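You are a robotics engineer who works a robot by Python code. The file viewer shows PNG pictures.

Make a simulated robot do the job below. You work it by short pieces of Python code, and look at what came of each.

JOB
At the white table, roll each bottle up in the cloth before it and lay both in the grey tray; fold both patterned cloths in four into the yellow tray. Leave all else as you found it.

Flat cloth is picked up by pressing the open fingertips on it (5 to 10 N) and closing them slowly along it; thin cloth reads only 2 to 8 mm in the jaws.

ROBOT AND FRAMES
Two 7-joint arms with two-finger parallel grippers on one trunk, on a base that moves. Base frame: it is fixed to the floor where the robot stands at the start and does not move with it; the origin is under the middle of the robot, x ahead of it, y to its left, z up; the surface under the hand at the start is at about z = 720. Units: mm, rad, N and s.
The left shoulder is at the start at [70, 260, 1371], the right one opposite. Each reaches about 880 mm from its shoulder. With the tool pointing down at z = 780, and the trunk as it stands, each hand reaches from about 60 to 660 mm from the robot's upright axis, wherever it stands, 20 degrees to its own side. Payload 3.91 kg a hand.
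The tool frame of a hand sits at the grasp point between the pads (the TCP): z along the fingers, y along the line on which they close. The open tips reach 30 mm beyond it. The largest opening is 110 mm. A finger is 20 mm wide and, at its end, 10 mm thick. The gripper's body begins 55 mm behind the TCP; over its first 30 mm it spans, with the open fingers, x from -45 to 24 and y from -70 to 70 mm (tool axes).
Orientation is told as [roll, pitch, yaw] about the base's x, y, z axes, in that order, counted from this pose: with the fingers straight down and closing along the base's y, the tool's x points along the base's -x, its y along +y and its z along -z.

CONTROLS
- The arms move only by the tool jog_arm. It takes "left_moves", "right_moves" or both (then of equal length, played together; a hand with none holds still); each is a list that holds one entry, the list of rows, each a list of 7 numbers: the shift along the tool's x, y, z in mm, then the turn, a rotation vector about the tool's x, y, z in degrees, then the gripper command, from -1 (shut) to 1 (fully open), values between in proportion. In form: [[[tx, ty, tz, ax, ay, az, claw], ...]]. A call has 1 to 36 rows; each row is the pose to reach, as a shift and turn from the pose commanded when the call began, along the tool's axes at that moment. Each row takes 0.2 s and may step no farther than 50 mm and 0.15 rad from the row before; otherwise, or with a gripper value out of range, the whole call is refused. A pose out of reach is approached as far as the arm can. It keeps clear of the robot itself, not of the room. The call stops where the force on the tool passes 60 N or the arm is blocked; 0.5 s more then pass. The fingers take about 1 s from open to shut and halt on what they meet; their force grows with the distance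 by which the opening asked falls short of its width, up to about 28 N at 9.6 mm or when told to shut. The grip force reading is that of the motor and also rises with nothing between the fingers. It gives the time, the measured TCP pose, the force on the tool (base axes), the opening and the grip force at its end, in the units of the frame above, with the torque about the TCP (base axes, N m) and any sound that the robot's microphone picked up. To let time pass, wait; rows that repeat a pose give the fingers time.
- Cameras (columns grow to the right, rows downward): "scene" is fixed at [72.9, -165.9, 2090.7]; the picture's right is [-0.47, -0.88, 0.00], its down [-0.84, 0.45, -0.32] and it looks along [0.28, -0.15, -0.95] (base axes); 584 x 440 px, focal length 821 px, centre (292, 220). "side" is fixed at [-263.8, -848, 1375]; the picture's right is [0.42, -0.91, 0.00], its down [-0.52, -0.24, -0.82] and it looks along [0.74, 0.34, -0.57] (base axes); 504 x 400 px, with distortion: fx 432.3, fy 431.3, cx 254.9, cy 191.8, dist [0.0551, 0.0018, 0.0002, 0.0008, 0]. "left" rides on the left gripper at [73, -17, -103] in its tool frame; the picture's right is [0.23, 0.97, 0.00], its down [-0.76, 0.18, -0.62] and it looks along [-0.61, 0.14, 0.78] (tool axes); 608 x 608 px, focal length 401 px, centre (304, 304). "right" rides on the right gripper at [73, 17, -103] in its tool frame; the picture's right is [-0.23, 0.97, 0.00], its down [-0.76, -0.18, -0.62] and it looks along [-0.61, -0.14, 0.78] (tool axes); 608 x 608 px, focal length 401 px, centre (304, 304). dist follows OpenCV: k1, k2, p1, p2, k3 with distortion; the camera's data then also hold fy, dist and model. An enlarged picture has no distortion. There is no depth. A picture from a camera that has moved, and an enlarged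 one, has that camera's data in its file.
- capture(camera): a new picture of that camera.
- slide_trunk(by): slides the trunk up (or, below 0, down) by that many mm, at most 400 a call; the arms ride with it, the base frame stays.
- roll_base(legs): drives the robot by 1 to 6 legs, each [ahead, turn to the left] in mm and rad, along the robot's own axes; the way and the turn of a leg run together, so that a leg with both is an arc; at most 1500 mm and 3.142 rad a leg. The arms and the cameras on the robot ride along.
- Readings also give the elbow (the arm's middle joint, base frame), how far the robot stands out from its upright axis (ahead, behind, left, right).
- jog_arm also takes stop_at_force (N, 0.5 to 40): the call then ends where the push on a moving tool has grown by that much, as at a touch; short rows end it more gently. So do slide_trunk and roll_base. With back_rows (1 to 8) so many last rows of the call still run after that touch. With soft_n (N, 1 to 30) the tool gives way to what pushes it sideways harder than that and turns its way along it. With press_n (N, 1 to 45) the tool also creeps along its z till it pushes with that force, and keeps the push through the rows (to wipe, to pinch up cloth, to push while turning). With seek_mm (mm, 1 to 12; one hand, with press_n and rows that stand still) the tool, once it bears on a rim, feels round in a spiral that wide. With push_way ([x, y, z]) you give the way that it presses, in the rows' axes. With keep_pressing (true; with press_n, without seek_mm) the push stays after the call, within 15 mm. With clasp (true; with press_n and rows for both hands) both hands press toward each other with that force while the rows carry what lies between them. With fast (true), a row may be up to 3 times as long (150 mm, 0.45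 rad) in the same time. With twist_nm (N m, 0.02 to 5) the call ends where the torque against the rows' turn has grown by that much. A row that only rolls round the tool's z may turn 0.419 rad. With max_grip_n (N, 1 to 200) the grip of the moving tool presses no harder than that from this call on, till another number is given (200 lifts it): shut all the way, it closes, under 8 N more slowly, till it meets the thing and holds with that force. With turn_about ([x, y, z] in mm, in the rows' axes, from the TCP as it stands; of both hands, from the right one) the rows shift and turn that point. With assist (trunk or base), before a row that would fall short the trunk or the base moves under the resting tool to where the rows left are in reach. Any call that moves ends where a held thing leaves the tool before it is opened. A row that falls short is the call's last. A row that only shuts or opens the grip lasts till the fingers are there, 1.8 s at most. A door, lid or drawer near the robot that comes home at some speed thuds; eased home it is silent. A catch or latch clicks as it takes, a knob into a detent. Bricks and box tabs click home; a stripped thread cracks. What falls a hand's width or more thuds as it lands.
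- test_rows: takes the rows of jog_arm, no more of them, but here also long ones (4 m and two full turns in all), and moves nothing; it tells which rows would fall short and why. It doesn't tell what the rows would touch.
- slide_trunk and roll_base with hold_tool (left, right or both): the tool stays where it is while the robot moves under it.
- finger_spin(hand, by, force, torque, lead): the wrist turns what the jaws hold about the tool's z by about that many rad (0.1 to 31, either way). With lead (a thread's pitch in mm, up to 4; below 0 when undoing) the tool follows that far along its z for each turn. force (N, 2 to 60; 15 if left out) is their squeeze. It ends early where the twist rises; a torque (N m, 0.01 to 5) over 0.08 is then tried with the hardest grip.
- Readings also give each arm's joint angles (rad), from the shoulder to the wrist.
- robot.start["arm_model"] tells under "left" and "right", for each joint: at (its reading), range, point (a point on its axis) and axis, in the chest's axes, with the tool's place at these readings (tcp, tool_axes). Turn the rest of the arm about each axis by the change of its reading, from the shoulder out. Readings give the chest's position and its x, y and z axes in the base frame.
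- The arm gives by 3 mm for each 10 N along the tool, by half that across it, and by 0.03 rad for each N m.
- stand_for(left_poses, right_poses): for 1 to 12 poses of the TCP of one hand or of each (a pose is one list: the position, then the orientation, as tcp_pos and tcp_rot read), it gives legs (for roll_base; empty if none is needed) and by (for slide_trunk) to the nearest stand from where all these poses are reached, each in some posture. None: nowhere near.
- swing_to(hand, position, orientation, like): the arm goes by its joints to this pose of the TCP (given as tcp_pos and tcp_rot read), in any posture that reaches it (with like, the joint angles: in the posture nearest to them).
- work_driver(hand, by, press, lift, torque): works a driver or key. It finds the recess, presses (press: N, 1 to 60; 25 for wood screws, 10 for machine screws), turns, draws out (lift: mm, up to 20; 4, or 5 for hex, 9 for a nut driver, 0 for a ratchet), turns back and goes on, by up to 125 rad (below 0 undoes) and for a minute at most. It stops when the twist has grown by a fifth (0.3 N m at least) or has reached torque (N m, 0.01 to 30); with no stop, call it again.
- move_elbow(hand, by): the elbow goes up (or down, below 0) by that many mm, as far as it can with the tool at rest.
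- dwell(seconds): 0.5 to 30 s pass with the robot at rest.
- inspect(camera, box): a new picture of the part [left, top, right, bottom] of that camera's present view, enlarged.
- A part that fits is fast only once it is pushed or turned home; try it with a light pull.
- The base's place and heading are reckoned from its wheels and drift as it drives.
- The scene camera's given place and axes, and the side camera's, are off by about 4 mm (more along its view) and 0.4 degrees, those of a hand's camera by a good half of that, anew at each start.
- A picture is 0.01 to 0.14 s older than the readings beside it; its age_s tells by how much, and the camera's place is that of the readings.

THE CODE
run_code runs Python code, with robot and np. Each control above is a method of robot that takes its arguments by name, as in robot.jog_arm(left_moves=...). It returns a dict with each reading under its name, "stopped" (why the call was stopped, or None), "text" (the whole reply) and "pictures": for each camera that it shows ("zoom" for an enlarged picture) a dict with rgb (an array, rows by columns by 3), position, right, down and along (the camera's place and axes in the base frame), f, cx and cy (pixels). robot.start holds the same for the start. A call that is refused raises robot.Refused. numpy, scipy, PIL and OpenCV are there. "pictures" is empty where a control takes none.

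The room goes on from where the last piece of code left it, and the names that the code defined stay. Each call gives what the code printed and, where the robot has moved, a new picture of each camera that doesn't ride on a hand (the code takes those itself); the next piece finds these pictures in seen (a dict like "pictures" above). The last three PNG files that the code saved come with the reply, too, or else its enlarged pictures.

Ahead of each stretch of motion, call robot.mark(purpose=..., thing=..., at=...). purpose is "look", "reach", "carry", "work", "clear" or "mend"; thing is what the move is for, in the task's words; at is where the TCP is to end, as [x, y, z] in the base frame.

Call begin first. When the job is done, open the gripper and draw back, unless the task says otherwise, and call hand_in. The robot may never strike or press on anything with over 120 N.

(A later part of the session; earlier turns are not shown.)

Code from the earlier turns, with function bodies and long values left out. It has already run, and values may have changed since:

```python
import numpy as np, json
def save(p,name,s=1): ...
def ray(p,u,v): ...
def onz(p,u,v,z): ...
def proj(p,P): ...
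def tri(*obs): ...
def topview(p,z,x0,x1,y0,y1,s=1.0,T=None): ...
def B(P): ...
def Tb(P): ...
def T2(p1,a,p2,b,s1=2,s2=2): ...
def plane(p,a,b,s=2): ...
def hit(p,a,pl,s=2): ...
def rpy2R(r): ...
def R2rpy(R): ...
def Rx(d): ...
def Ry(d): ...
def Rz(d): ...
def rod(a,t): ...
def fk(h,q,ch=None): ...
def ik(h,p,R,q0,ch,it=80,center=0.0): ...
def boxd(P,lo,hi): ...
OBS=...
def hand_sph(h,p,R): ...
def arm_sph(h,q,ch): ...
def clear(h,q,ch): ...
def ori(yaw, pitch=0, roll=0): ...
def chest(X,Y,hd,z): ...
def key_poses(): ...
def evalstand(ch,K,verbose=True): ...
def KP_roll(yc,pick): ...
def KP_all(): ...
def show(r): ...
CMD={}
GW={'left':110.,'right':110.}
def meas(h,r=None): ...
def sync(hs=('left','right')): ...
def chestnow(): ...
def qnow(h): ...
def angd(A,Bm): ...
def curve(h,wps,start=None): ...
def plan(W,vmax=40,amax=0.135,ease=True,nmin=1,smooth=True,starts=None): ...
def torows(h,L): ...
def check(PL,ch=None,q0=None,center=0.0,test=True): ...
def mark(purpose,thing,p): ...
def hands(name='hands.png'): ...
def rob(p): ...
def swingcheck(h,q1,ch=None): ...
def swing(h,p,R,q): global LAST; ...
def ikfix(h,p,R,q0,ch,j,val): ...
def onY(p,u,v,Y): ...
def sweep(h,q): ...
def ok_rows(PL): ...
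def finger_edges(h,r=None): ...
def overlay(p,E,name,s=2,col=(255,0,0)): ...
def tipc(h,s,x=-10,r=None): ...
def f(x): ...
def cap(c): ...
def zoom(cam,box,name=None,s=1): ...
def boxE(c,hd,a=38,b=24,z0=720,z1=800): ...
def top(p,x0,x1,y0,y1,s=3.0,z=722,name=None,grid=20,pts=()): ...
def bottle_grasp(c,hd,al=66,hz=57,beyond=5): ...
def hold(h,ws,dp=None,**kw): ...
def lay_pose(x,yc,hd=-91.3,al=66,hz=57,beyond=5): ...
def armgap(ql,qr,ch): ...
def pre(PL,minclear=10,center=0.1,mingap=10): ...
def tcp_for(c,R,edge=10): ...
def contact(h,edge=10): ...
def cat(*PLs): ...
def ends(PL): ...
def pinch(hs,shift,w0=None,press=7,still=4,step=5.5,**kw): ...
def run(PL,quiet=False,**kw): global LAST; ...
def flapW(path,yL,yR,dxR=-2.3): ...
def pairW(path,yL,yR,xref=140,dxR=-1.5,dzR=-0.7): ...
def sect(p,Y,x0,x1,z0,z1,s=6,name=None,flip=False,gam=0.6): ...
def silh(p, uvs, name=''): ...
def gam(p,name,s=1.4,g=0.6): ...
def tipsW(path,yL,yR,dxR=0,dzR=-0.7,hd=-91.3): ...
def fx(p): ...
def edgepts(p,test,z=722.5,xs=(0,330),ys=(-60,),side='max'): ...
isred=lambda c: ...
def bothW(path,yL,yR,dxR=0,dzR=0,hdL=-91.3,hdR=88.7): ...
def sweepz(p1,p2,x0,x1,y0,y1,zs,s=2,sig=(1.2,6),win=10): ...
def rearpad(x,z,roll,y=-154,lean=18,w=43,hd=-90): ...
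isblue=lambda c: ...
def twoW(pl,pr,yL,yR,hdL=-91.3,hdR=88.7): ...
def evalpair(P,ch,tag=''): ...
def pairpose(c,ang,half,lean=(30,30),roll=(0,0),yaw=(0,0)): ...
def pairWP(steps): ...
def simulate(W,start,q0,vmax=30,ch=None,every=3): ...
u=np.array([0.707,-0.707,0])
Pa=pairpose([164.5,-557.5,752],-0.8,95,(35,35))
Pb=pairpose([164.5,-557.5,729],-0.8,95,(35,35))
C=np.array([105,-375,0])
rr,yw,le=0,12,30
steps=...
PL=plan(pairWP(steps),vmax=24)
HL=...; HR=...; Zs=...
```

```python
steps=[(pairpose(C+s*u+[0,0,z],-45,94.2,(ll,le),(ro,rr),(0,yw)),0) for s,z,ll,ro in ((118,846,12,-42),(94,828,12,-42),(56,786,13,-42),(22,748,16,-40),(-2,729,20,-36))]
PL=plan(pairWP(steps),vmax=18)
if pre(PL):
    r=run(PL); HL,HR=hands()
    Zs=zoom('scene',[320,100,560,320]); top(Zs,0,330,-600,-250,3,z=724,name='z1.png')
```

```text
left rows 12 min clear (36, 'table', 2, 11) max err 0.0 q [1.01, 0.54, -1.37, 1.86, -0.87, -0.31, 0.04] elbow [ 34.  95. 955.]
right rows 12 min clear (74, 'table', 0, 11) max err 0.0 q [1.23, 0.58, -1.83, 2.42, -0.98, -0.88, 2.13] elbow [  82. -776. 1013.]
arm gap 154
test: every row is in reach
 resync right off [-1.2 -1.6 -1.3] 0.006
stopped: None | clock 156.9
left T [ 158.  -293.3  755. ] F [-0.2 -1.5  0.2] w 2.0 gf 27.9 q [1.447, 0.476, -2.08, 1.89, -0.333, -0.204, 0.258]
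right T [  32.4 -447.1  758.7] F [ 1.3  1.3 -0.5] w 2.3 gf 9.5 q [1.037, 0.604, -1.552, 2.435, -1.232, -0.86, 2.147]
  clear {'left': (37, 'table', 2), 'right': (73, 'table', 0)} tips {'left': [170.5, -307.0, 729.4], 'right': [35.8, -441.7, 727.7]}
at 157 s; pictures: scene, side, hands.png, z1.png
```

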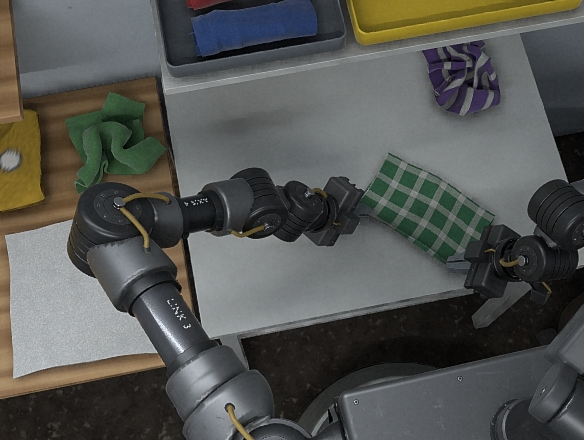

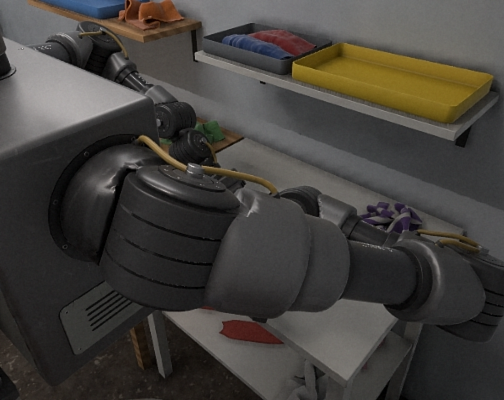

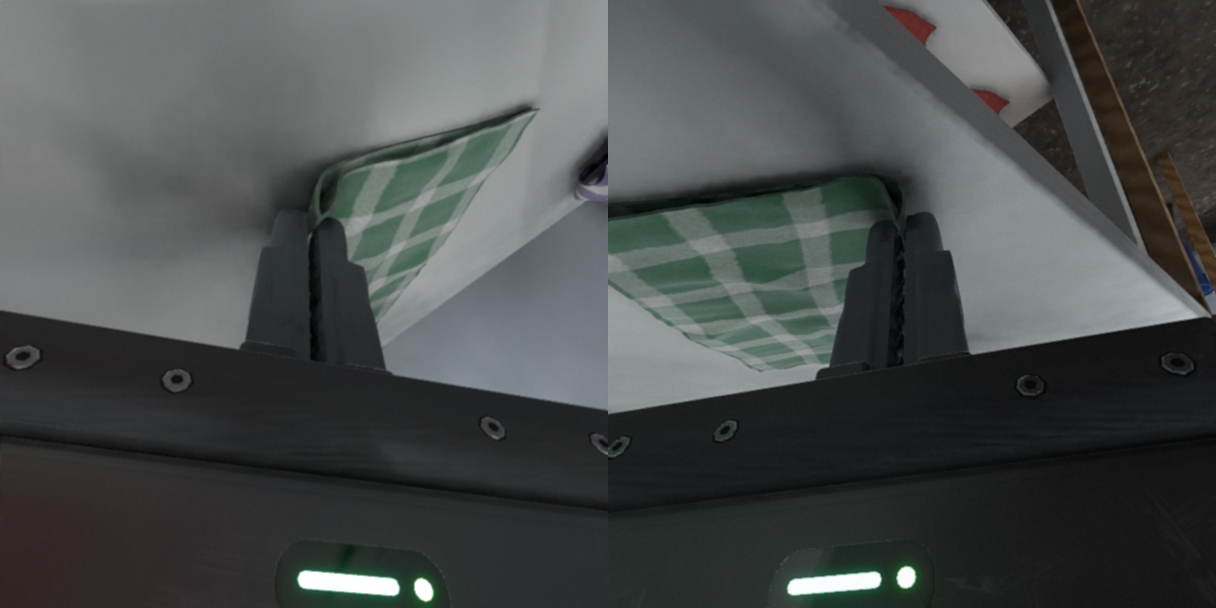

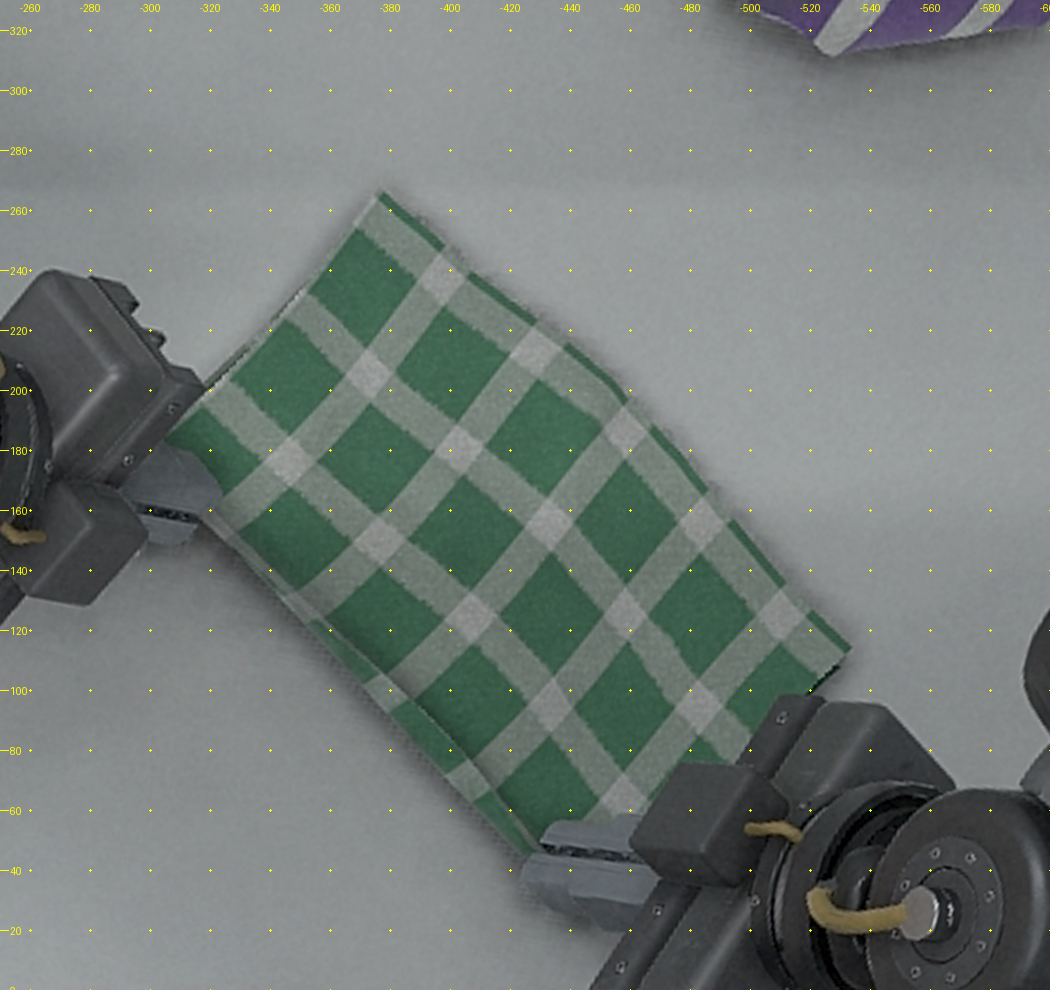

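```python
print(contact('left'),contact('right'),GW)
S=cap('scene')
top(S,-80,400,-720,-180,2,z=722,name='top.png')
HL,HR=hands()
```

```text
[ 170.5 -307.   729.4] [  35.8 -441.7  727.7] {'left': np.float64(0.0), 'right': np.float64(0.0)}
at 157 s; pictures: top.png, hands.png
```

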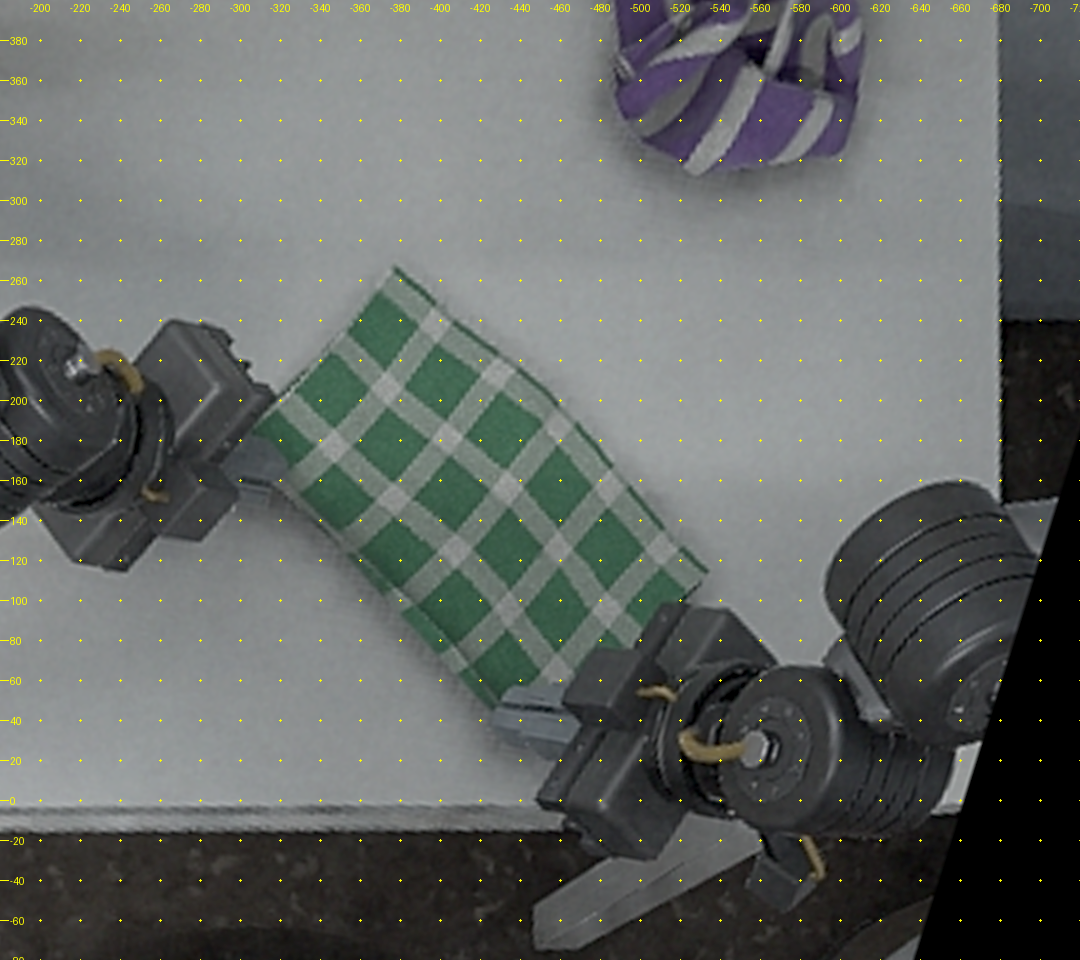

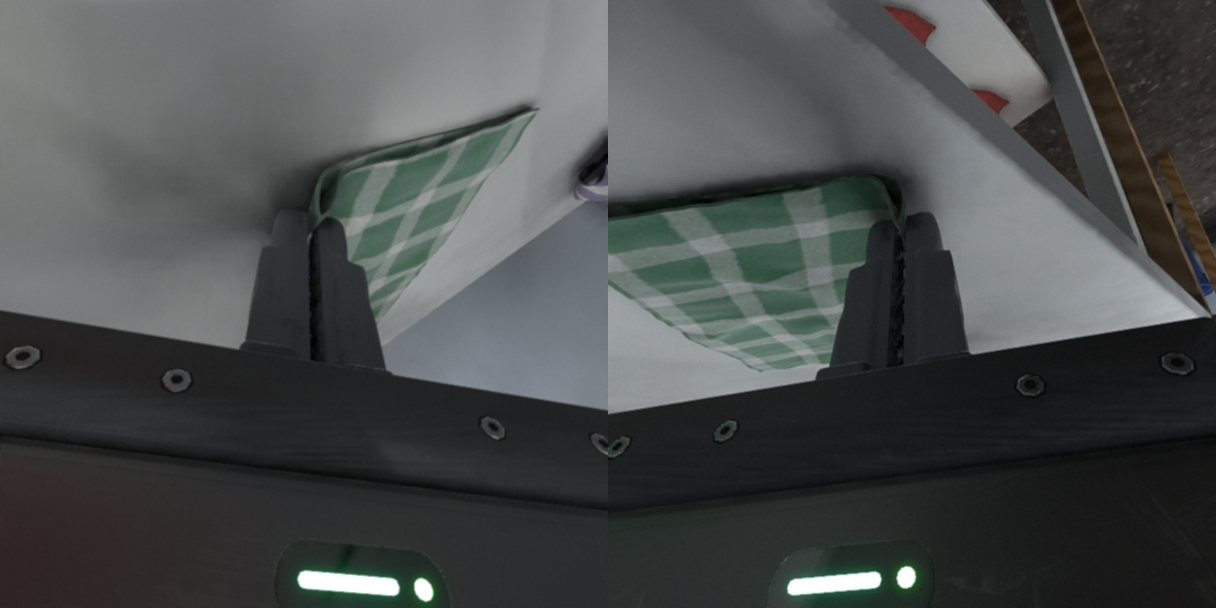

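```python
print(OBS)
print(C,u,CMD, qnow('left'),qnow('right'))
```

```text
{'shelf': ([296, -664, 1026], [530, -18, 1044]), 'wall': ([522, -2000, 0], [900, 2000, 3000]), 'table': ([0, -690, 690], [510, 900, 720]), 'wshelf': ([290, 165, 1000], [530, 900, 1100]), 'rimf': ([311, -648, 1044], [319, -32, 1079]), 'rimb': ([495, -648, 1044], [503, -32, 1079]), 'riml': ([311, -40, 1044], [503, -32, 1079]), 'rimm': ([311, -316, 1044], [503, -281, 1079]), 'rimr': ([311, -648, 1044], [503, -640, 1079]), 'dresser': ([-1200, -1140, 0], [-345, -660, 870]), 'rwall': ([-3000, -1500, 0], [900, -1125, 3000]), 'dshelf': ([-1200, -1140, 1250], [-350, -860, 1500]), 'dbracket': ([-520, -1140, 1050], [-450, -960, 1260])}
[ 105 -375    0] [ 0.7 -0.7  0. ] {'left': (array([ 157.7, -293.2,  754.6]), array([[ 0.8,  0.6,  0.1],
       [ 0.5, -0.6, -0.6],
       [-0.3,  0.6, -0.8]])), 'right': (array([  32.4, -447.1,  758.7]), array([[-0.5, -0.8,  0.3],
       [-0.7,  0.5,  0.4],
       [-0.5, -0. , -0.9]]))} [ 1.4  0.5 -2.1  1.9 -0.3 -0.2  0.3] [ 1.   0.6 -1.6  2.4 -1.2 -0.9  2.1]
at 157 s; pictures: none, as the robot has not moved
```

```python
u=np.array([0.70711,-0.70711,0]); C=np.array([105,-375,0.])
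c2=C+54*u
def P1(du,z): return pairpose(C+du*u+[0,0,z],-45,94.2,(20,30),(-36,0),(0,12))
W=pairWP([(P1(-6,728),12),(P1(-22,727),12),(P1(-36,732),14)])
PLa=plan(W,vmax=14)
W2=pairWP([(P1(-36,750),20),
           (pairpose(C+5*u+[0,0,780],-20,85,(22,24),(-25,0),(0,8)),30),
           (pairpose(C+40*u+[0,0,785],15,65,(25,15),(-10,0),(0,4)),40),
           (pairpose(c2+[0,0,765],45,48,(27,8)),44)])
PLb=plan(W2,vmax=35,starts=ends(PLa))
PL=cat(PLa,PLb)
print(len(PLa['left']),len(PLb['left']))
print(pre(PL,minclear=-5))
_=simulate(W2,ends(PLa),{h:qnow(h) for h in ('left','right')},vmax=35,every=2)
```

```text
4 15
left rows 19 min clear (34, 'table', 2, 1) max err 0.0 q [1.45, 0.05, -1.78, 2.02, -1.19, -0.63, 2.62] elbow [ 125.  -80. 1078.]
right rows 19 min clear (49, 'shelf', 17, 18) max err 2.0 q [1.61, 0.32, -1.91, 1.75, -1.16, 0.09, 0.67] elbow [ 137. -683. 1137.]
arm gap 46
test: every row is in reach
True
 0 | l e0 (56, 'table', 2) [1.2, 0.6, -1.6, 2.0, -0.7, -0.3, 0.2] | r e2 (98, 'table', 2) [1.7, 0.1, -2.5, 2.5, -0.3, -1.0, 2.3] gap 165
 2 | l e0 (88, 'table', 2) [1.2, 0.6, -1.5, 2.1, -0.9, -0.4, 0.6] | r e0 (116, 'table', 0) [1.6, 0.5, -2.0, 2.5, -0.9, -0.6, 2.1] gap 154
 4 | l e0 (106, 'table', 2) [1.3, 0.5, -1.6, 2.1, -1.0, -0.5, 1.0] | r e0 (129, 'table', 0) [1.4, 0.7, -1.7, 2.3, -1.0, -0.3, 1.7] gap 135
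 6 | l e0 (116, 'table', 2) [1.4, 0.4, -1.7, 2.1, -1.0, -0.5, 1.4] | r e0 (114, 'shelf', 17) [1.5, 0.6, -1.7, 2.1, -1.1, -0.1, 1.5] gap 113
 8 | l e0 (114, 'shelf', 22) [1.5, 0.3, -1.8, 2.1, -1.1, -0.5, 1.8] | r e0 (84, 'shelf', 17) [1.5, 0.5, -1.8, 2.0, -1.1, -0.0, 1.2] gap 94
10 | l e0 (110, 'shelf', 22) [1.5, 0.2, -1.8, 2.1, -1.1, -0.6, 2.2] | r e0 (66, 'shelf', 17) [1.6, 0.5, -1.8, 1.9, -1.1, 0.1, 1.0] gap 78
12 | l e0 (106, 'shelf', 22) [1.5, 0.1, -1.8, 2.1, -1.2, -0.6, 2.5] | r e0 (53, 'shelf', 17) [1.6, 0.4, -1.9, 1.8, -1.1, 0.1, 0.8] gap 59
14 | l e0 (105, 'shelf', 22) [1.4, 0.1, -1.8, 2.0, -1.2, -0.6, 2.6] | r e0 (49, 'shelf', 17) [1.6, 0.3, -1.9, 1.8, -1.2, 0.1, 0.7] gap 46
at 157 s; pictures: scene, side
```

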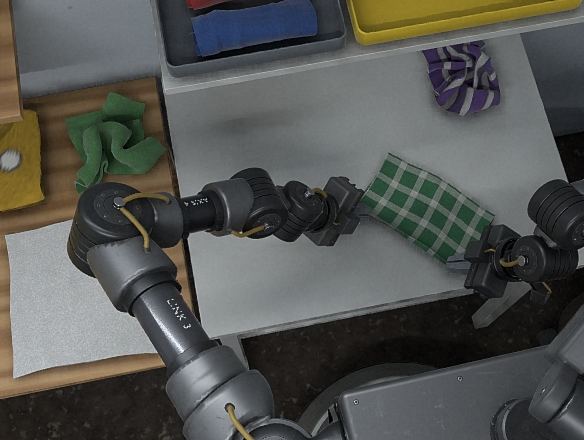

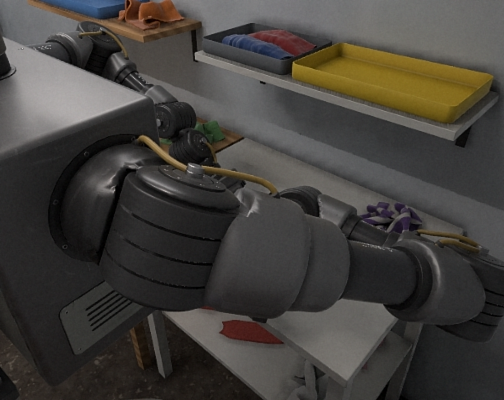

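```python
W=pairWP([(P1(-6,728),12),(P1(-22,727),12),(P1(-36,732),14),(P1(-38,752),20)])
PL=plan(W,vmax=15)
if pre(PL,minclear=-5):
    mark('clear','checked cloth',PL['left'][-1][0]); r=run(PL)
S=cap('scene'); top(zoom('scene',[320,120,540,300]),-40,300,-600,-240,3,z=723,name='top.png'); HL,HR=hands()
```

```text
left rows 6 min clear (34, 'table', 2, 1) max err 0.0 q [1.04, 0.63, -1.38, 2.01, -0.88, -0.32, 0.13] elbow [ 23. 126. 973.]
right rows 6 min clear (74, 'table', 0, 0) max err 4.2 q [1.71, 0.13, -2.54, 2.48, -0.3, -1.0, 2.29] elbow [ 144. -623. 1159.]
arm gap 164
test: every row is in reach
stopped: None | clock 158.7
left T [ 132.8 -267.7  777.8] F [ 0.6 -1.4 -0.6] w 19.0 gf 0.1 q [1.494, 0.565, -2.093, 2.033, -0.351, -0.251, 0.271]
right T [   8.4 -420.2  783.1] F [-0.   1.  -0.5] w 18.4 gf 0.0 q [1.539, 0.272, -2.199, 2.51, -0.831, -0.981, 2.496]
  clear {'left': (59, 'table', 2), 'right': (98, 'shelf', 22)} tips {'left': [145.3, -281.3, 752.2], 'right': [11.8, -414.9, 752.1]}
at 159 s; pictures: scene, side, top.png, hands.png
```

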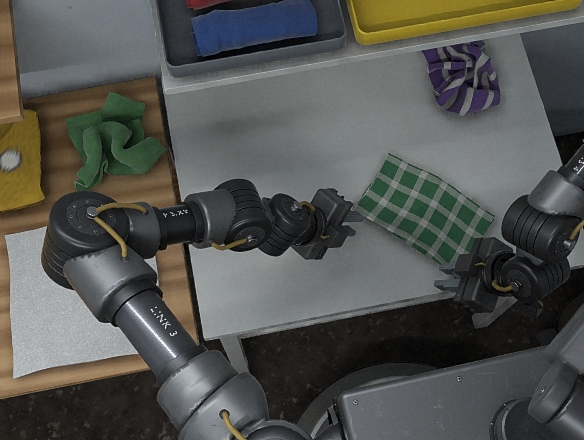

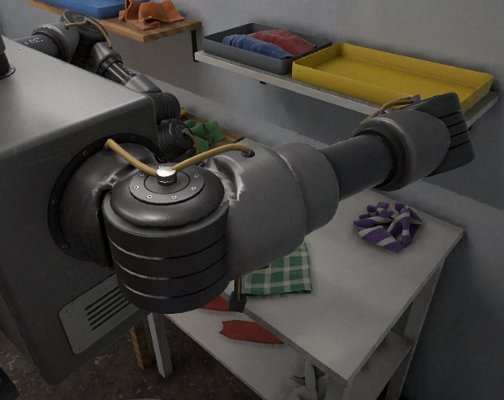

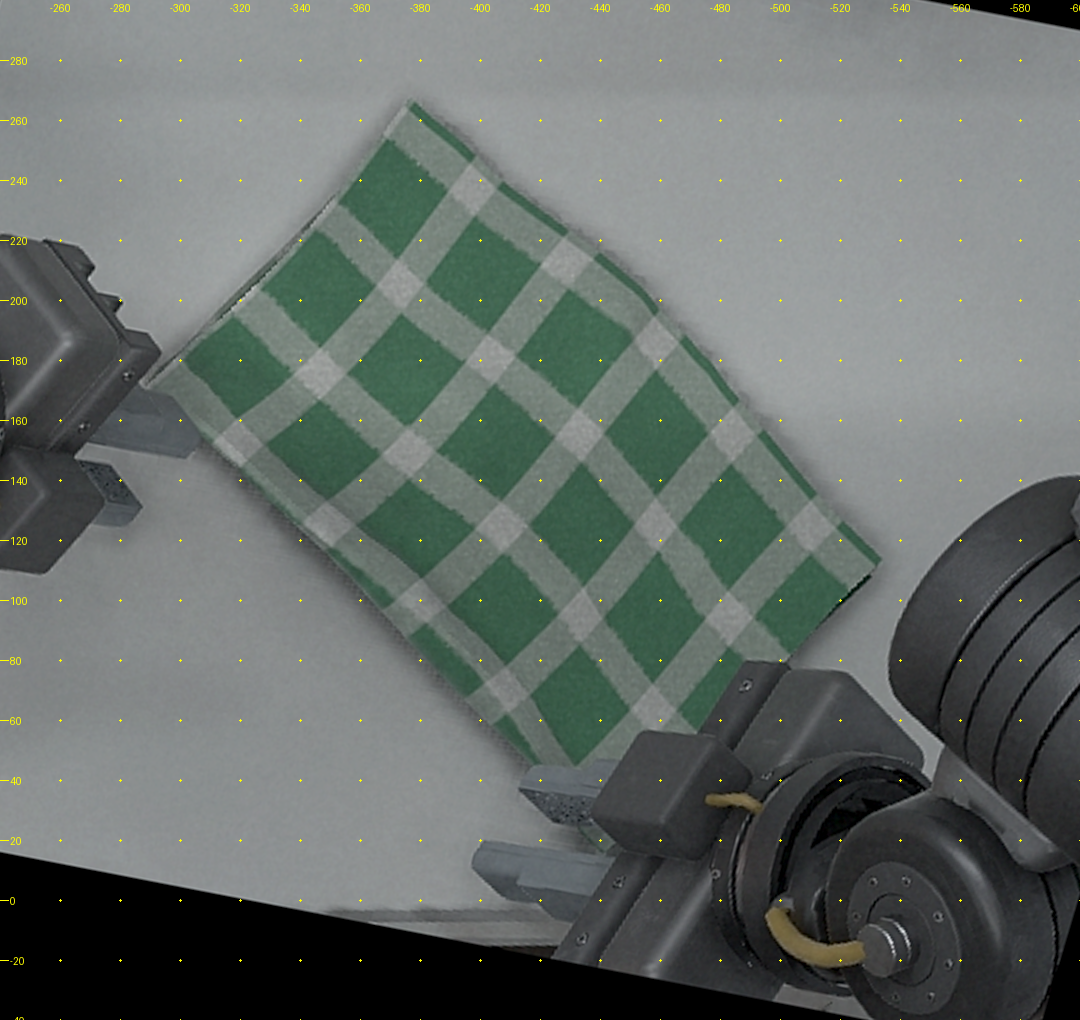

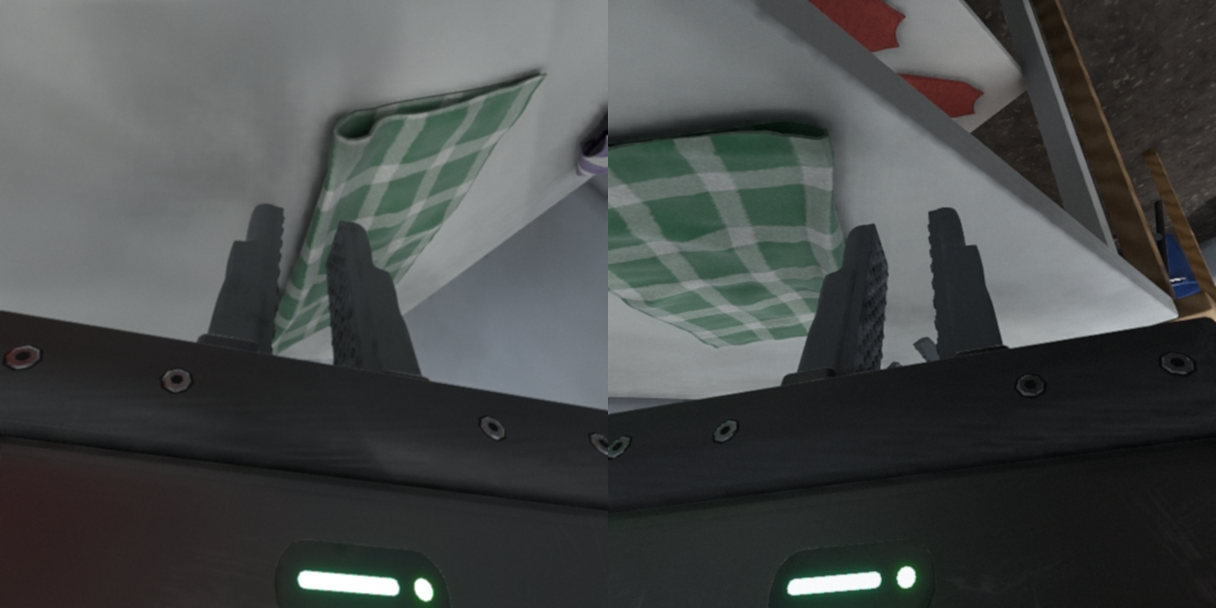

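```python
c2=np.array([143.3,-412.0,0])
W2=pairWP([(pairpose(C+0*u+[0,0,776],-20,85,(22,24),(-25,0),(0,8)),28),
           (pairpose(C+38*u+[0,0,780],15,65,(25,15),(-10,0),(0,4)),38),
           (pairpose(c2+[0,0,758],44,49,(27,8)),44),
           (pairpose(c2+[0,0,735],46,48,(27,8)),44)])
PL=plan(W2,vmax=35)
if pre(PL,minclear=-5):
    mark('reach','checked cloth',PL['left'][-1][0]); r=run(PL)
S=cap('scene'); top(zoom('scene',[320,120,540,300]),-40,300,-600,-240,3,z=723,name='top.png'); HL,HR=hands()
```

```text
left rows 15 min clear (66, 'table', 2, 0) max err 0.0 q [1.33, 0.07, -1.75, 1.97, -1.21, -0.71, 2.54] elbow [ 116.  -74. 1036.]
right rows 15 min clear (43, 'shelf', 17, 14) max err 0.1 q [1.54, 0.31, -1.9, 1.69, -1.15, 0.04, 0.6] elbow [ 137. -679. 1110.]
arm gap 46
test: every row is in reach
stopped: None | clock 162.2
left T [ 106.1 -375.8  766.6] F [ 0.9 -1.  -0.5] w 43.6 gf 0.1 q [1.543, -0.005, -2.026, 1.984, -0.93, -0.627, 2.627]
right T [ 173.9 -440.5  765.6] F [0.2 0.3 0.1] w 43.4 gf 0.1 q [1.684, 0.243, -2.166, 1.726, -0.906, 0.133, 0.691]
  clear {'left': (78, 'table', 0), 'right': (50, 'shelf', 17)} tips {'left': [109.5, -379.0, 735.3], 'right': [178.1, -444.5, 734.5]}
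at 162 s; pictures: scene, side, top.png, hands.png
```

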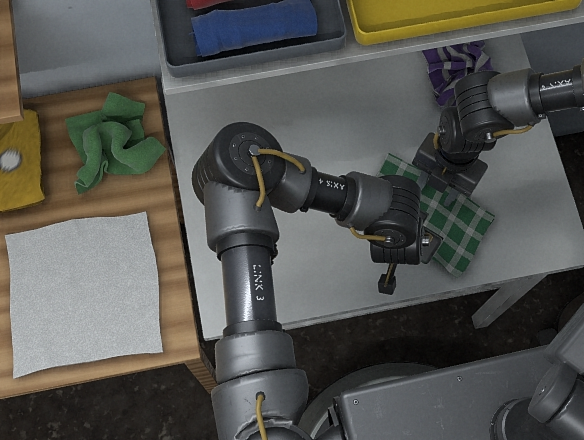

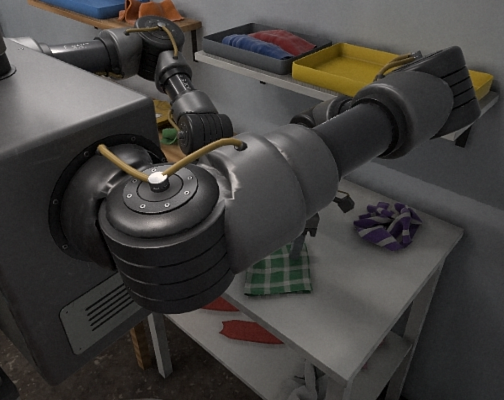

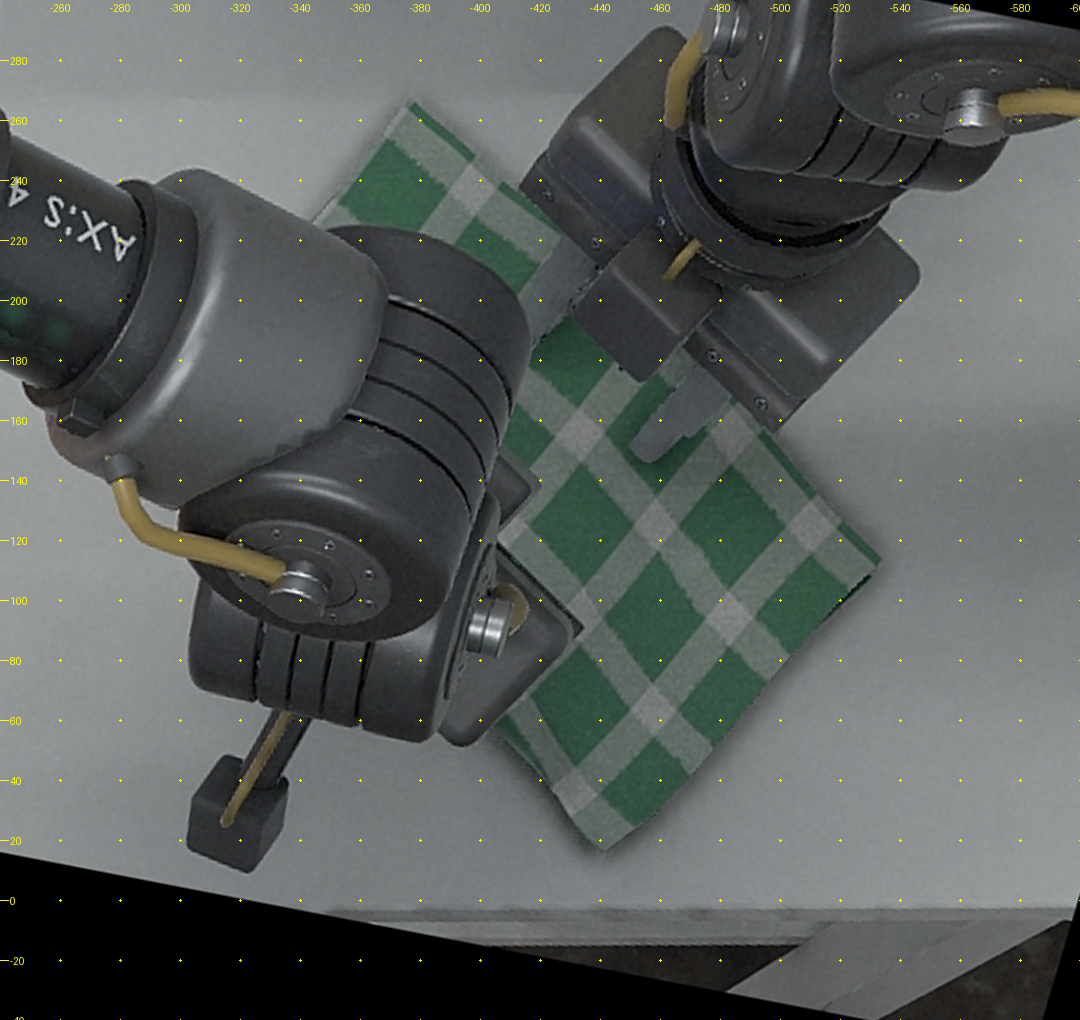

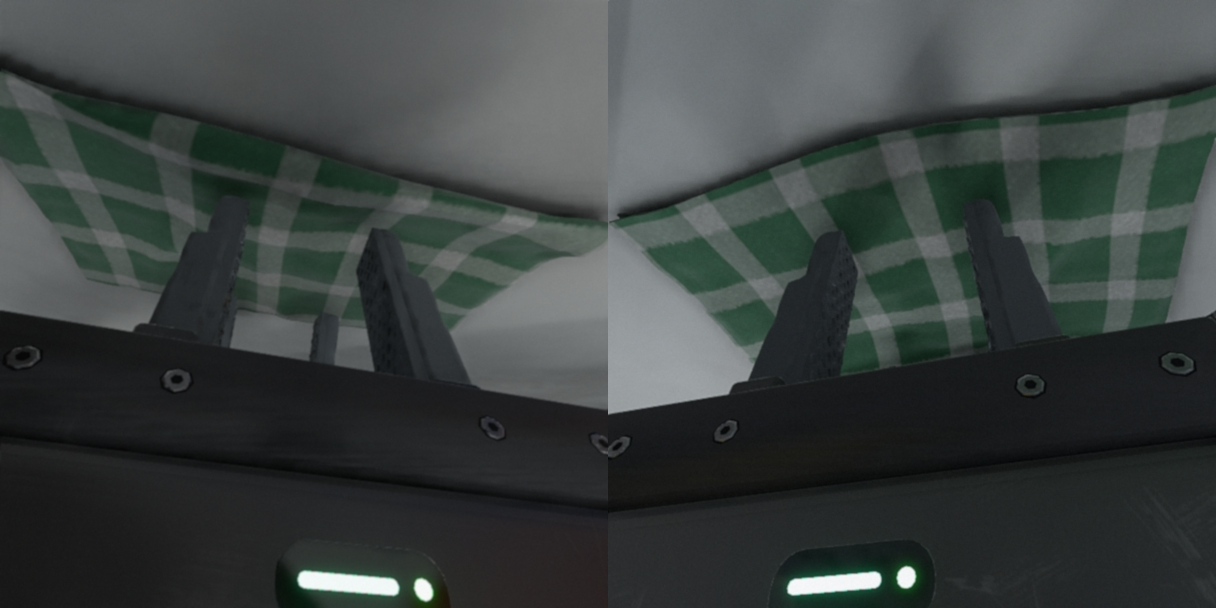

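```python
mark('work','checked cloth',CMD['left'][0]-[0,0,12])
r=pinch(['left','right'],{'left':[0,0,0],'right':[0,0,0]},still=5,press=7.5)
S=cap('scene'); top(zoom('scene',[320,120,540,300]),-40,300,-600,-240,3,z=723,name='top.png'); HL,HR=hands()
```

```text
resync left off [  0.6  -0.6 -14.7] 0.009
 resync right off [  3.9  -2.9 -14.9] 0.011
stopped: None | clock 176.4
left T [ 106.  -375.8  753.4] F [ 2.  -0.7  7.4] w 7.4 gf 25.7 q [1.503, 0.003, -2.037, 1.962, -0.904, -0.656, 2.583]
right T [ 177.5 -444.2  753.2] F [-1.4  1.2  7. ] w 7.0 gf 3.4 q [1.656, 0.248, -2.173, 1.689, -0.894, 0.134, 0.649]
  clear {'left': (63, 'table', 0), 'right': (45, 'shelf', 17)} tips {'left': [109.6, -379.3, 722.2], 'right': [181.6, -448.0, 722.1]}
at 176 s; pictures: scene, side, top.png, hands.png
```

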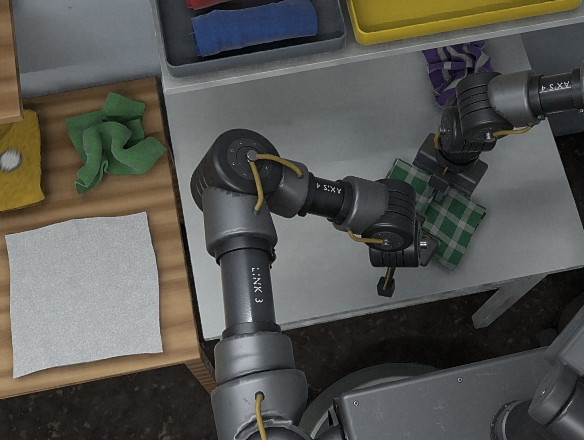

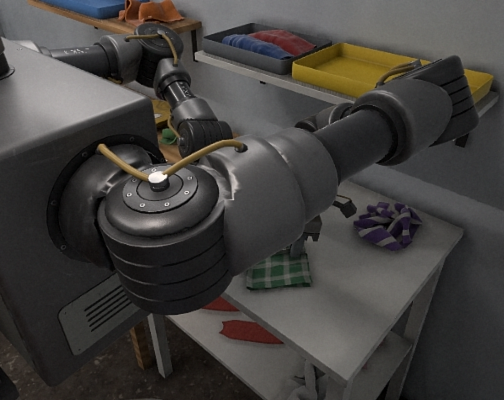

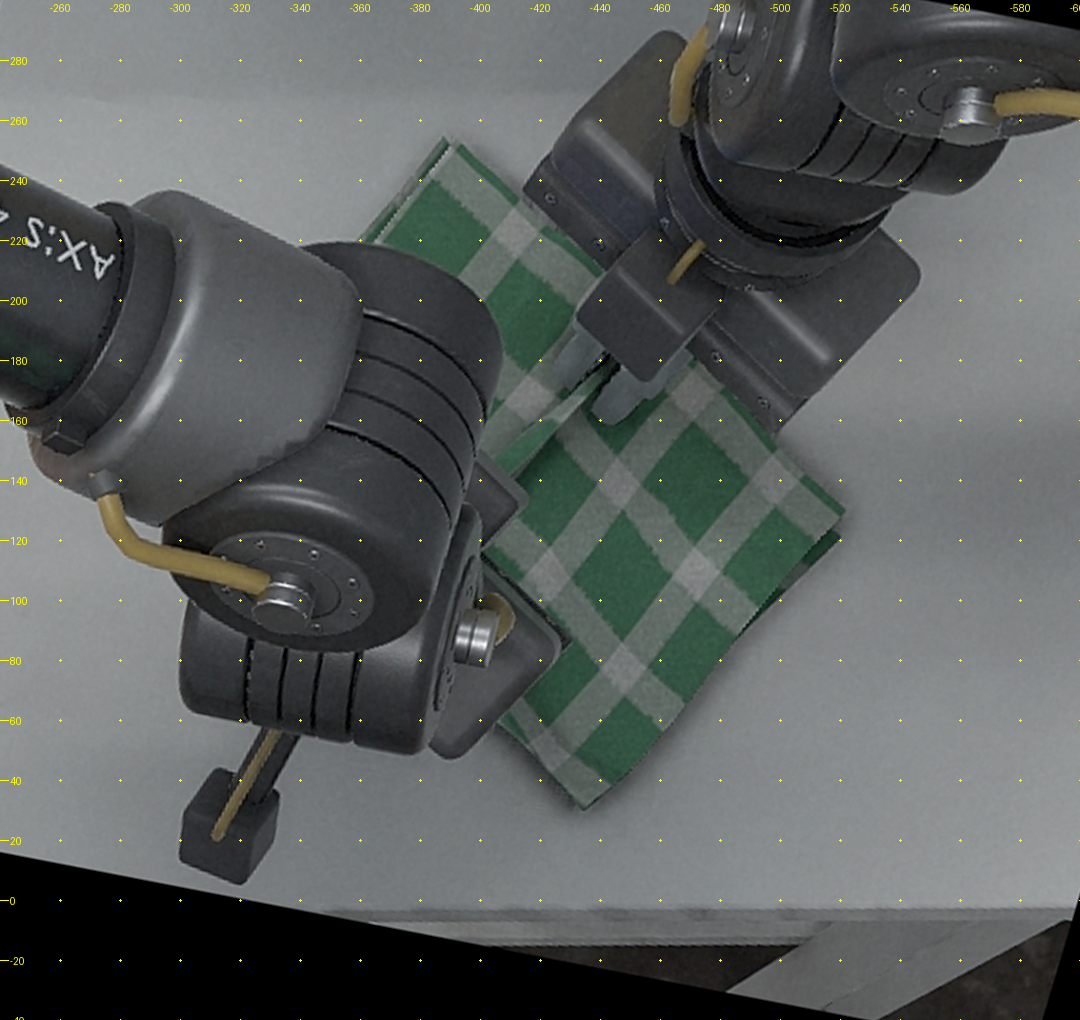

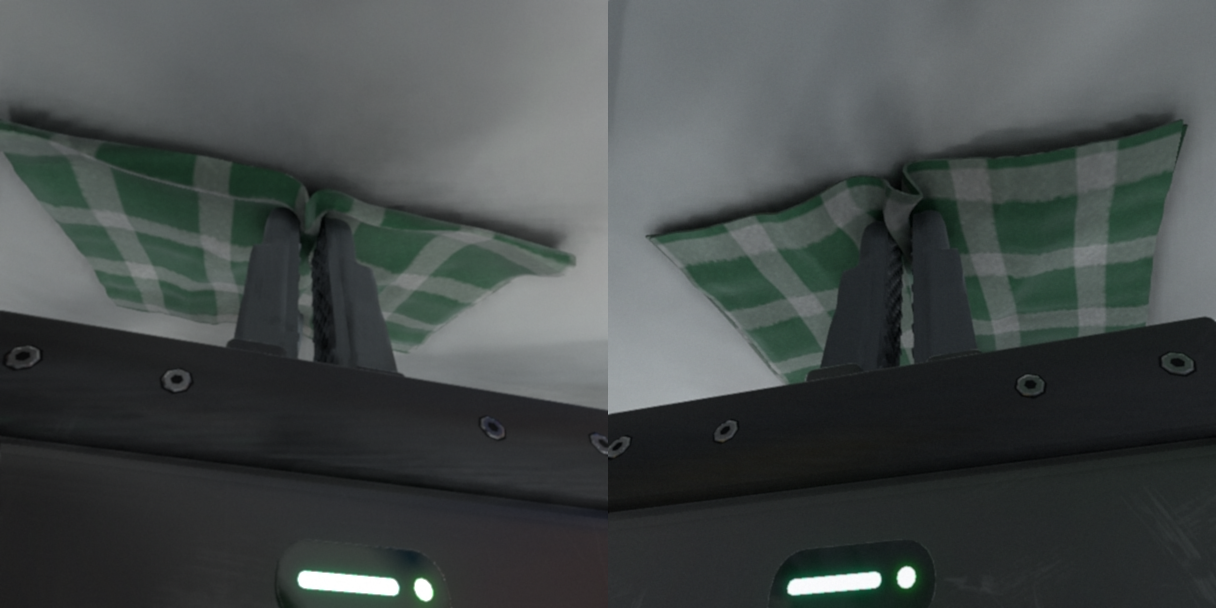

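```python
r=robot.capture(camera='right'); print(r['text'])
print(CMD['left'][0],CMD['right'][0],chestnow())
zoom('side',[280,20,504,140],'tray.png')
```

```text
taken
[ 106.  -376.   751.5] [ 177.6 -444.3  751.2] (array([-314. , -345.2, 1131.4]), array([[ 1., -0., -0.],
       [ 0.,  1.,  0.],
       [ 0., -0.,  1.]]))
at 176 s; pictures: tray.png
```

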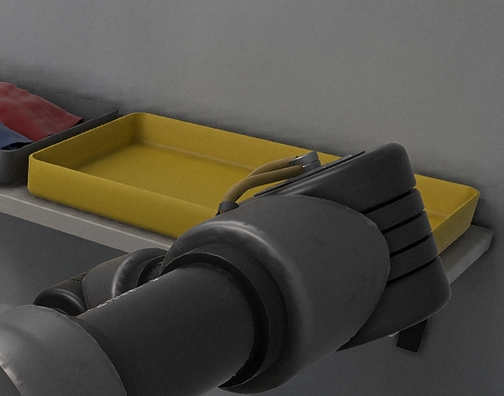

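```python
cl,cr=contact('left'),contact('right'); cm=(cl+cr)/2; d=cl-cr; print(cm,np.linalg.norm(d[:2])/2,np.degrees(np.arctan2(d[1],d[0]))-90)
hf=49.2
def carryW(le,yc=-395):
    return pairWP([(pairpose([142,-411,770],46,hf,(27,8)),0),
     (pairpose([132,-406,850],42,hf,(27,8),-3),0),
     (pairpose([130,-400,980],25,hf,le,-20),0),
     (pairpose([170,-397,1130],8,hf,le,-38),0),
     (pairpose([270,yc,1215],0,hf,le,-45),0),
     (pairpose([400,yc,1220],0,hf,le,-45),0),
     (pairpose([470,yc,1185],0,hf,le,-45),0),
     (pairpose([420,yc,1110],0,hf,le,-40),0),
     (pairpose([365,yc,1056],0,hf,le,-32),0)])
st={h:(CMD[h][0],CMD[h][1],0) for h in CMD}
for le in ((27,8),(27,18)):
    print(le); _=simulate(carryW(le),st,{h:qnow(h) for h in ('left','right')},vmax=35,every=2)
```

```text
[ 145.6 -413.6  722.1] 49.719523421328134 46.35520010513747
(27, 8)
 0 | l e0 (79, 'table', 0) [1.4, 0.1, -1.8, 2.0, -1.2, -0.7, 2.6] | r e0 (42, 'shelf', 17) [1.6, 0.3, -1.9, 1.7, -1.1, 0.1, 0.6] gap 49
 2 | l e0 (124, 'rimf', 22) [1.6, 0.0, -1.8, 2.1, -1.2, -0.5, 2.8] | r e0 (61, 'shelf', 16) [1.7, 0.3, -1.9, 1.8, -1.2, 0.1, 0.7] gap 49
 4 | l e0 (156, 'shelf', 9) [1.9, -0.0, -1.8, 2.2, -1.1, -0.4, 2.8] | r e0 (84, 'shelf', 0) [1.8, 0.4, -1.8, 2.0, -1.1, 0.1, 1.0] gap 47
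 6 | l e0 (158, 'shelf', 9) [2.1, -0.0, -1.8, 2.3, -1.1, -0.3, 2.7] | r e0 (98, 'shelf', 2) [2.0, 0.5, -1.8, 2.2, -1.1, 0.1, 1.3] gap 47
 8 | l e0 (181, 'shelf', 10) [2.2, 0.1, -1.7, 2.3, -1.1, -0.2, 2.6] | r e0 (133, 'rimf', 2) [2.1, 0.5, -1.7, 2.3, -1.2, 0.1, 1.5] gap 49
10 | l e0 (196, 'rimf', 10) [2.3, 0.2, -1.6, 2.3, -1.1, -0.1, 2.3] | r e0 (172, 'rimf', 2) [2.3, 0.5, -1.7, 2.3, -1.2, 0.1, 1.7] gap 49
12 | l e0 (214, 'rimm', 10) [2.3, 0.2, -1.6, 2.1, -1.1, -0.1, 2.0] | r e0 (212, 'rimf', 2) [2.4, 0.5, -1.7, 2.2, -1.2, 0.1, 1.7] gap 49
14 | l e0 (210, 'rimf', 0) [2.3, 0.3, -1.5, 1.9, -1.1, -0.0, 1.6] | r e0 (224, 'rimf', 8) [2.5, 0.4, -1.7, 2.0, -1.3, 0.1, 1.6] gap 49
16 | l e0 (185, 'rimf', 0) [2.2, 0.3, -1.5, 1.7, -1.1, -0.0, 1.3] | r e0 (198, 'rimf', 10) [2.4, 0.4, -1.8, 1.8, -1.3, 0.0, 1.5] gap 48
18 | l e0 (157, 'rimm', 2) [2.1, 0.2, -1.5, 1.4, -1.1, 0.0, 1.1] | r e0 (166, 'rimf', 10) [2.3, 0.3, -1.8, 1.5, -1.3, 0.0, 1.2] gap 48
20 | l e0 (99, 'wall', 10) [2.1, 0.1, -1.5, 1.0, -1.1, 0.1, 0.8] | r e0 (106, 'wall', 2) [2.2, 0.2, -1.7, 1.1, -1.2, 0.0, 0.9] gap 49
22 | l e0 (61, 'wall', 10) [2.0, 0.0, -1.5, 0.8, -1.0, 0.1, 0.7] | r e0 (68, 'wall', 2) [2.1, 0.2, -1.7, 1.0, -1.2, -0.1, 0.8] gap 49
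24 | l e0 (48, 'rimm', 2) [1.9, 0.1, -1.5, 1.1, -1.1, -0.0, 0.8] | r e0 (55, 'rimf', 10) [2.0, 0.3, -1.7, 1.3, -1.2, -0.1, 1.0] gap 49
26 | l e0 (23, 'rimf', 0) [1.9, 0.2, -1.5, 1.3, -1.1, -0.0, 1.0] | r e0 (36, 'rimf', 10) [2.1, 0.3, -1.8, 1.5, -1.2, -0.0, 1.2] gap 49
27 | l e0 (17, 'rimf', 0) [1.9, 0.2, -1.5, 1.4, -1.1, -0.0, 1.1] | r e0 (35, 'rimf', 8) [2.1, 0.3, -1.8, 1.5, -1.2, -0.0, 1.2] gap 49
(27, 18)
 0 | l e0 (79, 'table', 0) [1.4, 0.1, -1.8, 2.0, -1.2, -0.7, 2.6] | r e0 (42, 'shelf', 17) [1.6, 0.3, -1.9, 1.7, -1.1, 0.1, 0.6] gap 49
 2 | l e0 (124, 'rimf', 22) [1.6, 0.0, -1.8, 2.1, -1.2, -0.5, 2.8] | r e0 (61, 'shelf', 16) [1.7, 0.3, -1.9, 1.8, -1.2, 0.1, 0.7] gap 49
 4 | l e0 (156, 'shelf', 9) [1.9, -0.0, -1.8, 2.2, -1.1, -0.4, 2.8] | r e0 (82, 'shelf', 0) [1.8, 0.4, -1.8, 2.0, -1.1, 0.2, 0.9] gap 50
 6 | l e0 (157, 'shelf', 9) [2.1, -0.0, -1.8, 2.3, -1.1, -0.3, 2.7] | r e0 (92, 'shelf', 2) [1.9, 0.6, -1.7, 2.2, -1.1, 0.1, 1.1] gap 60
 8 | l e0 (181, 'shelf', 10) [2.2, 0.1, -1.7, 2.3, -1.1, -0.2, 2.6] | r e0 (125, 'rimf', 2) [2.0, 0.6, -1.6, 2.3, -1.1, 0.1, 1.3] gap 68
10 | l e0 (196, 'rimf', 10) [2.3, 0.2, -1.6, 2.3, -1.1, -0.1, 2.3] | r e0 (165, 'rimf', 2) [2.2, 0.6, -1.6, 2.3, -1.1, 0.1, 1.5] gap 67
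12 | l e0 (213, 'rimf', 10) [2.3, 0.2, -1.6, 2.1, -1.1, -0.1, 2.0] | r e0 (206, 'rimf', 2) [2.3, 0.6, -1.6, 2.3, -1.2, 0.1, 1.6] gap 67
14 | l e0 (210, 'rimf', 0) [2.3, 0.3, -1.5, 1.9, -1.1, -0.0, 1.6] | r e0 (218, 'rimf', 0) [2.4, 0.6, -1.6, 2.1, -1.2, 0.1, 1.5] gap 67
16 | l e0 (185, 'rimf', 0) [2.2, 0.3, -1.5, 1.7, -1.1, -0.0, 1.3] | r e0 (194, 'rimf', 10) [2.3, 0.5, -1.6, 1.8, -1.2, 0.0, 1.4] gap 67
18 | l e0 (157, 'rimm', 2) [2.1, 0.2, -1.5, 1.4, -1.1, 0.0, 1.1] | r e0 (162, 'rimf', 10) [2.2, 0.4, -1.6, 1.5, -1.2, 0.0, 1.1] gap 67
20 | l e0 (99, 'wall', 10) [2.1, 0.1, -1.5, 1.0, -1.1, 0.1, 0.8] | r e0 (103, 'wall', 2) [2.1, 0.3, -1.6, 1.2, -1.2, 0.0, 0.9] gap 67
22 | l e0 (61, 'wall', 10) [2.0, 0.0, -1.5, 0.8, -1.0, 0.1, 0.7] | r e0 (65, 'wall', 2) [2.0, 0.3, -1.6, 1.0, -1.1, 0.0, 0.7] gap 67
24 | l e0 (48, 'rimf', 2) [1.9, 0.1, -1.5, 1.1, -1.1, -0.0, 0.8] | r e0 (53, 'rimf', 10) [2.0, 0.4, -1.6, 1.4, -1.1, -0.1, 0.9] gap 67
26 | l e0 (23, 'rimf', 0) [1.9, 0.2, -1.5, 1.3, -1.1, -0.0, 1.0] | r e0 (32, 'rimf', 10) [2.0, 0.4, -1.6, 1.5, -1.1, -0.0, 1.1] gap 67
27 | l e0 (17, 'rimf', 0) [1.9, 0.2, -1.5, 1.4, -1.1, -0.0, 1.1] | r e0 (31, 'rimf', 8) [2.0, 0.4, -1.7, 1.6, -1.1, -0.0, 1.1] gap 67
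at 176 s; pictures: none, as the robot has not moved
```

```python
W=pairWP([(pairpose([144,-412.5,760],46.3,hf,(27,8)),0),(pairpose([134,-407,850],43,hf,(27,8),-3),0)])
PL=plan(W,vmax=25)
if pre(PL,minclear=10):
    mark('work','checked cloth',PL['left'][-1][0]); r=run(PL)
HL,HR=hands(); zoom('side',[220,180,400,320],'z.png',2)
```

```text
left rows 7 min clear (74, 'table', 0, 0) max err 0.0 q [1.78, -0.0, -1.83, 2.18, -1.16, -0.44, 2.85] elbow [ 120. -102. 1203.]
right rows 7 min clear (41, 'shelf', 17, 0) max err 0.0 q [1.8, 0.37, -1.88, 1.92, -1.15, 0.18, 0.83] elbow [ 124. -700. 1205.]
arm gap 48
test: every row is in reach
stopped: None | clock 178.3
left T [  96.1 -368.4  879.7] F [ 1.3 -1.  -0.7] w 7.0 gf 23.9 q [1.808, -0.012, -1.869, 2.185, -1.114, -0.442, 2.859]
right T [ 163.1 -441.   879.7] F [ 0.1  0.4 -0.5] w 3.4 gf 27.9 q [1.895, 0.333, -2.039, 1.932, -0.988, 0.22, 0.866]
  clear {'left': (162, 'shelf', 9), 'right': (72, 'shelf', 16)} tips {'left': [100.4, -370.7, 848.5], 'right': [168.1, -444.0, 848.6]}
at 179 s; pictures: scene, side, hands.png, z.png
```

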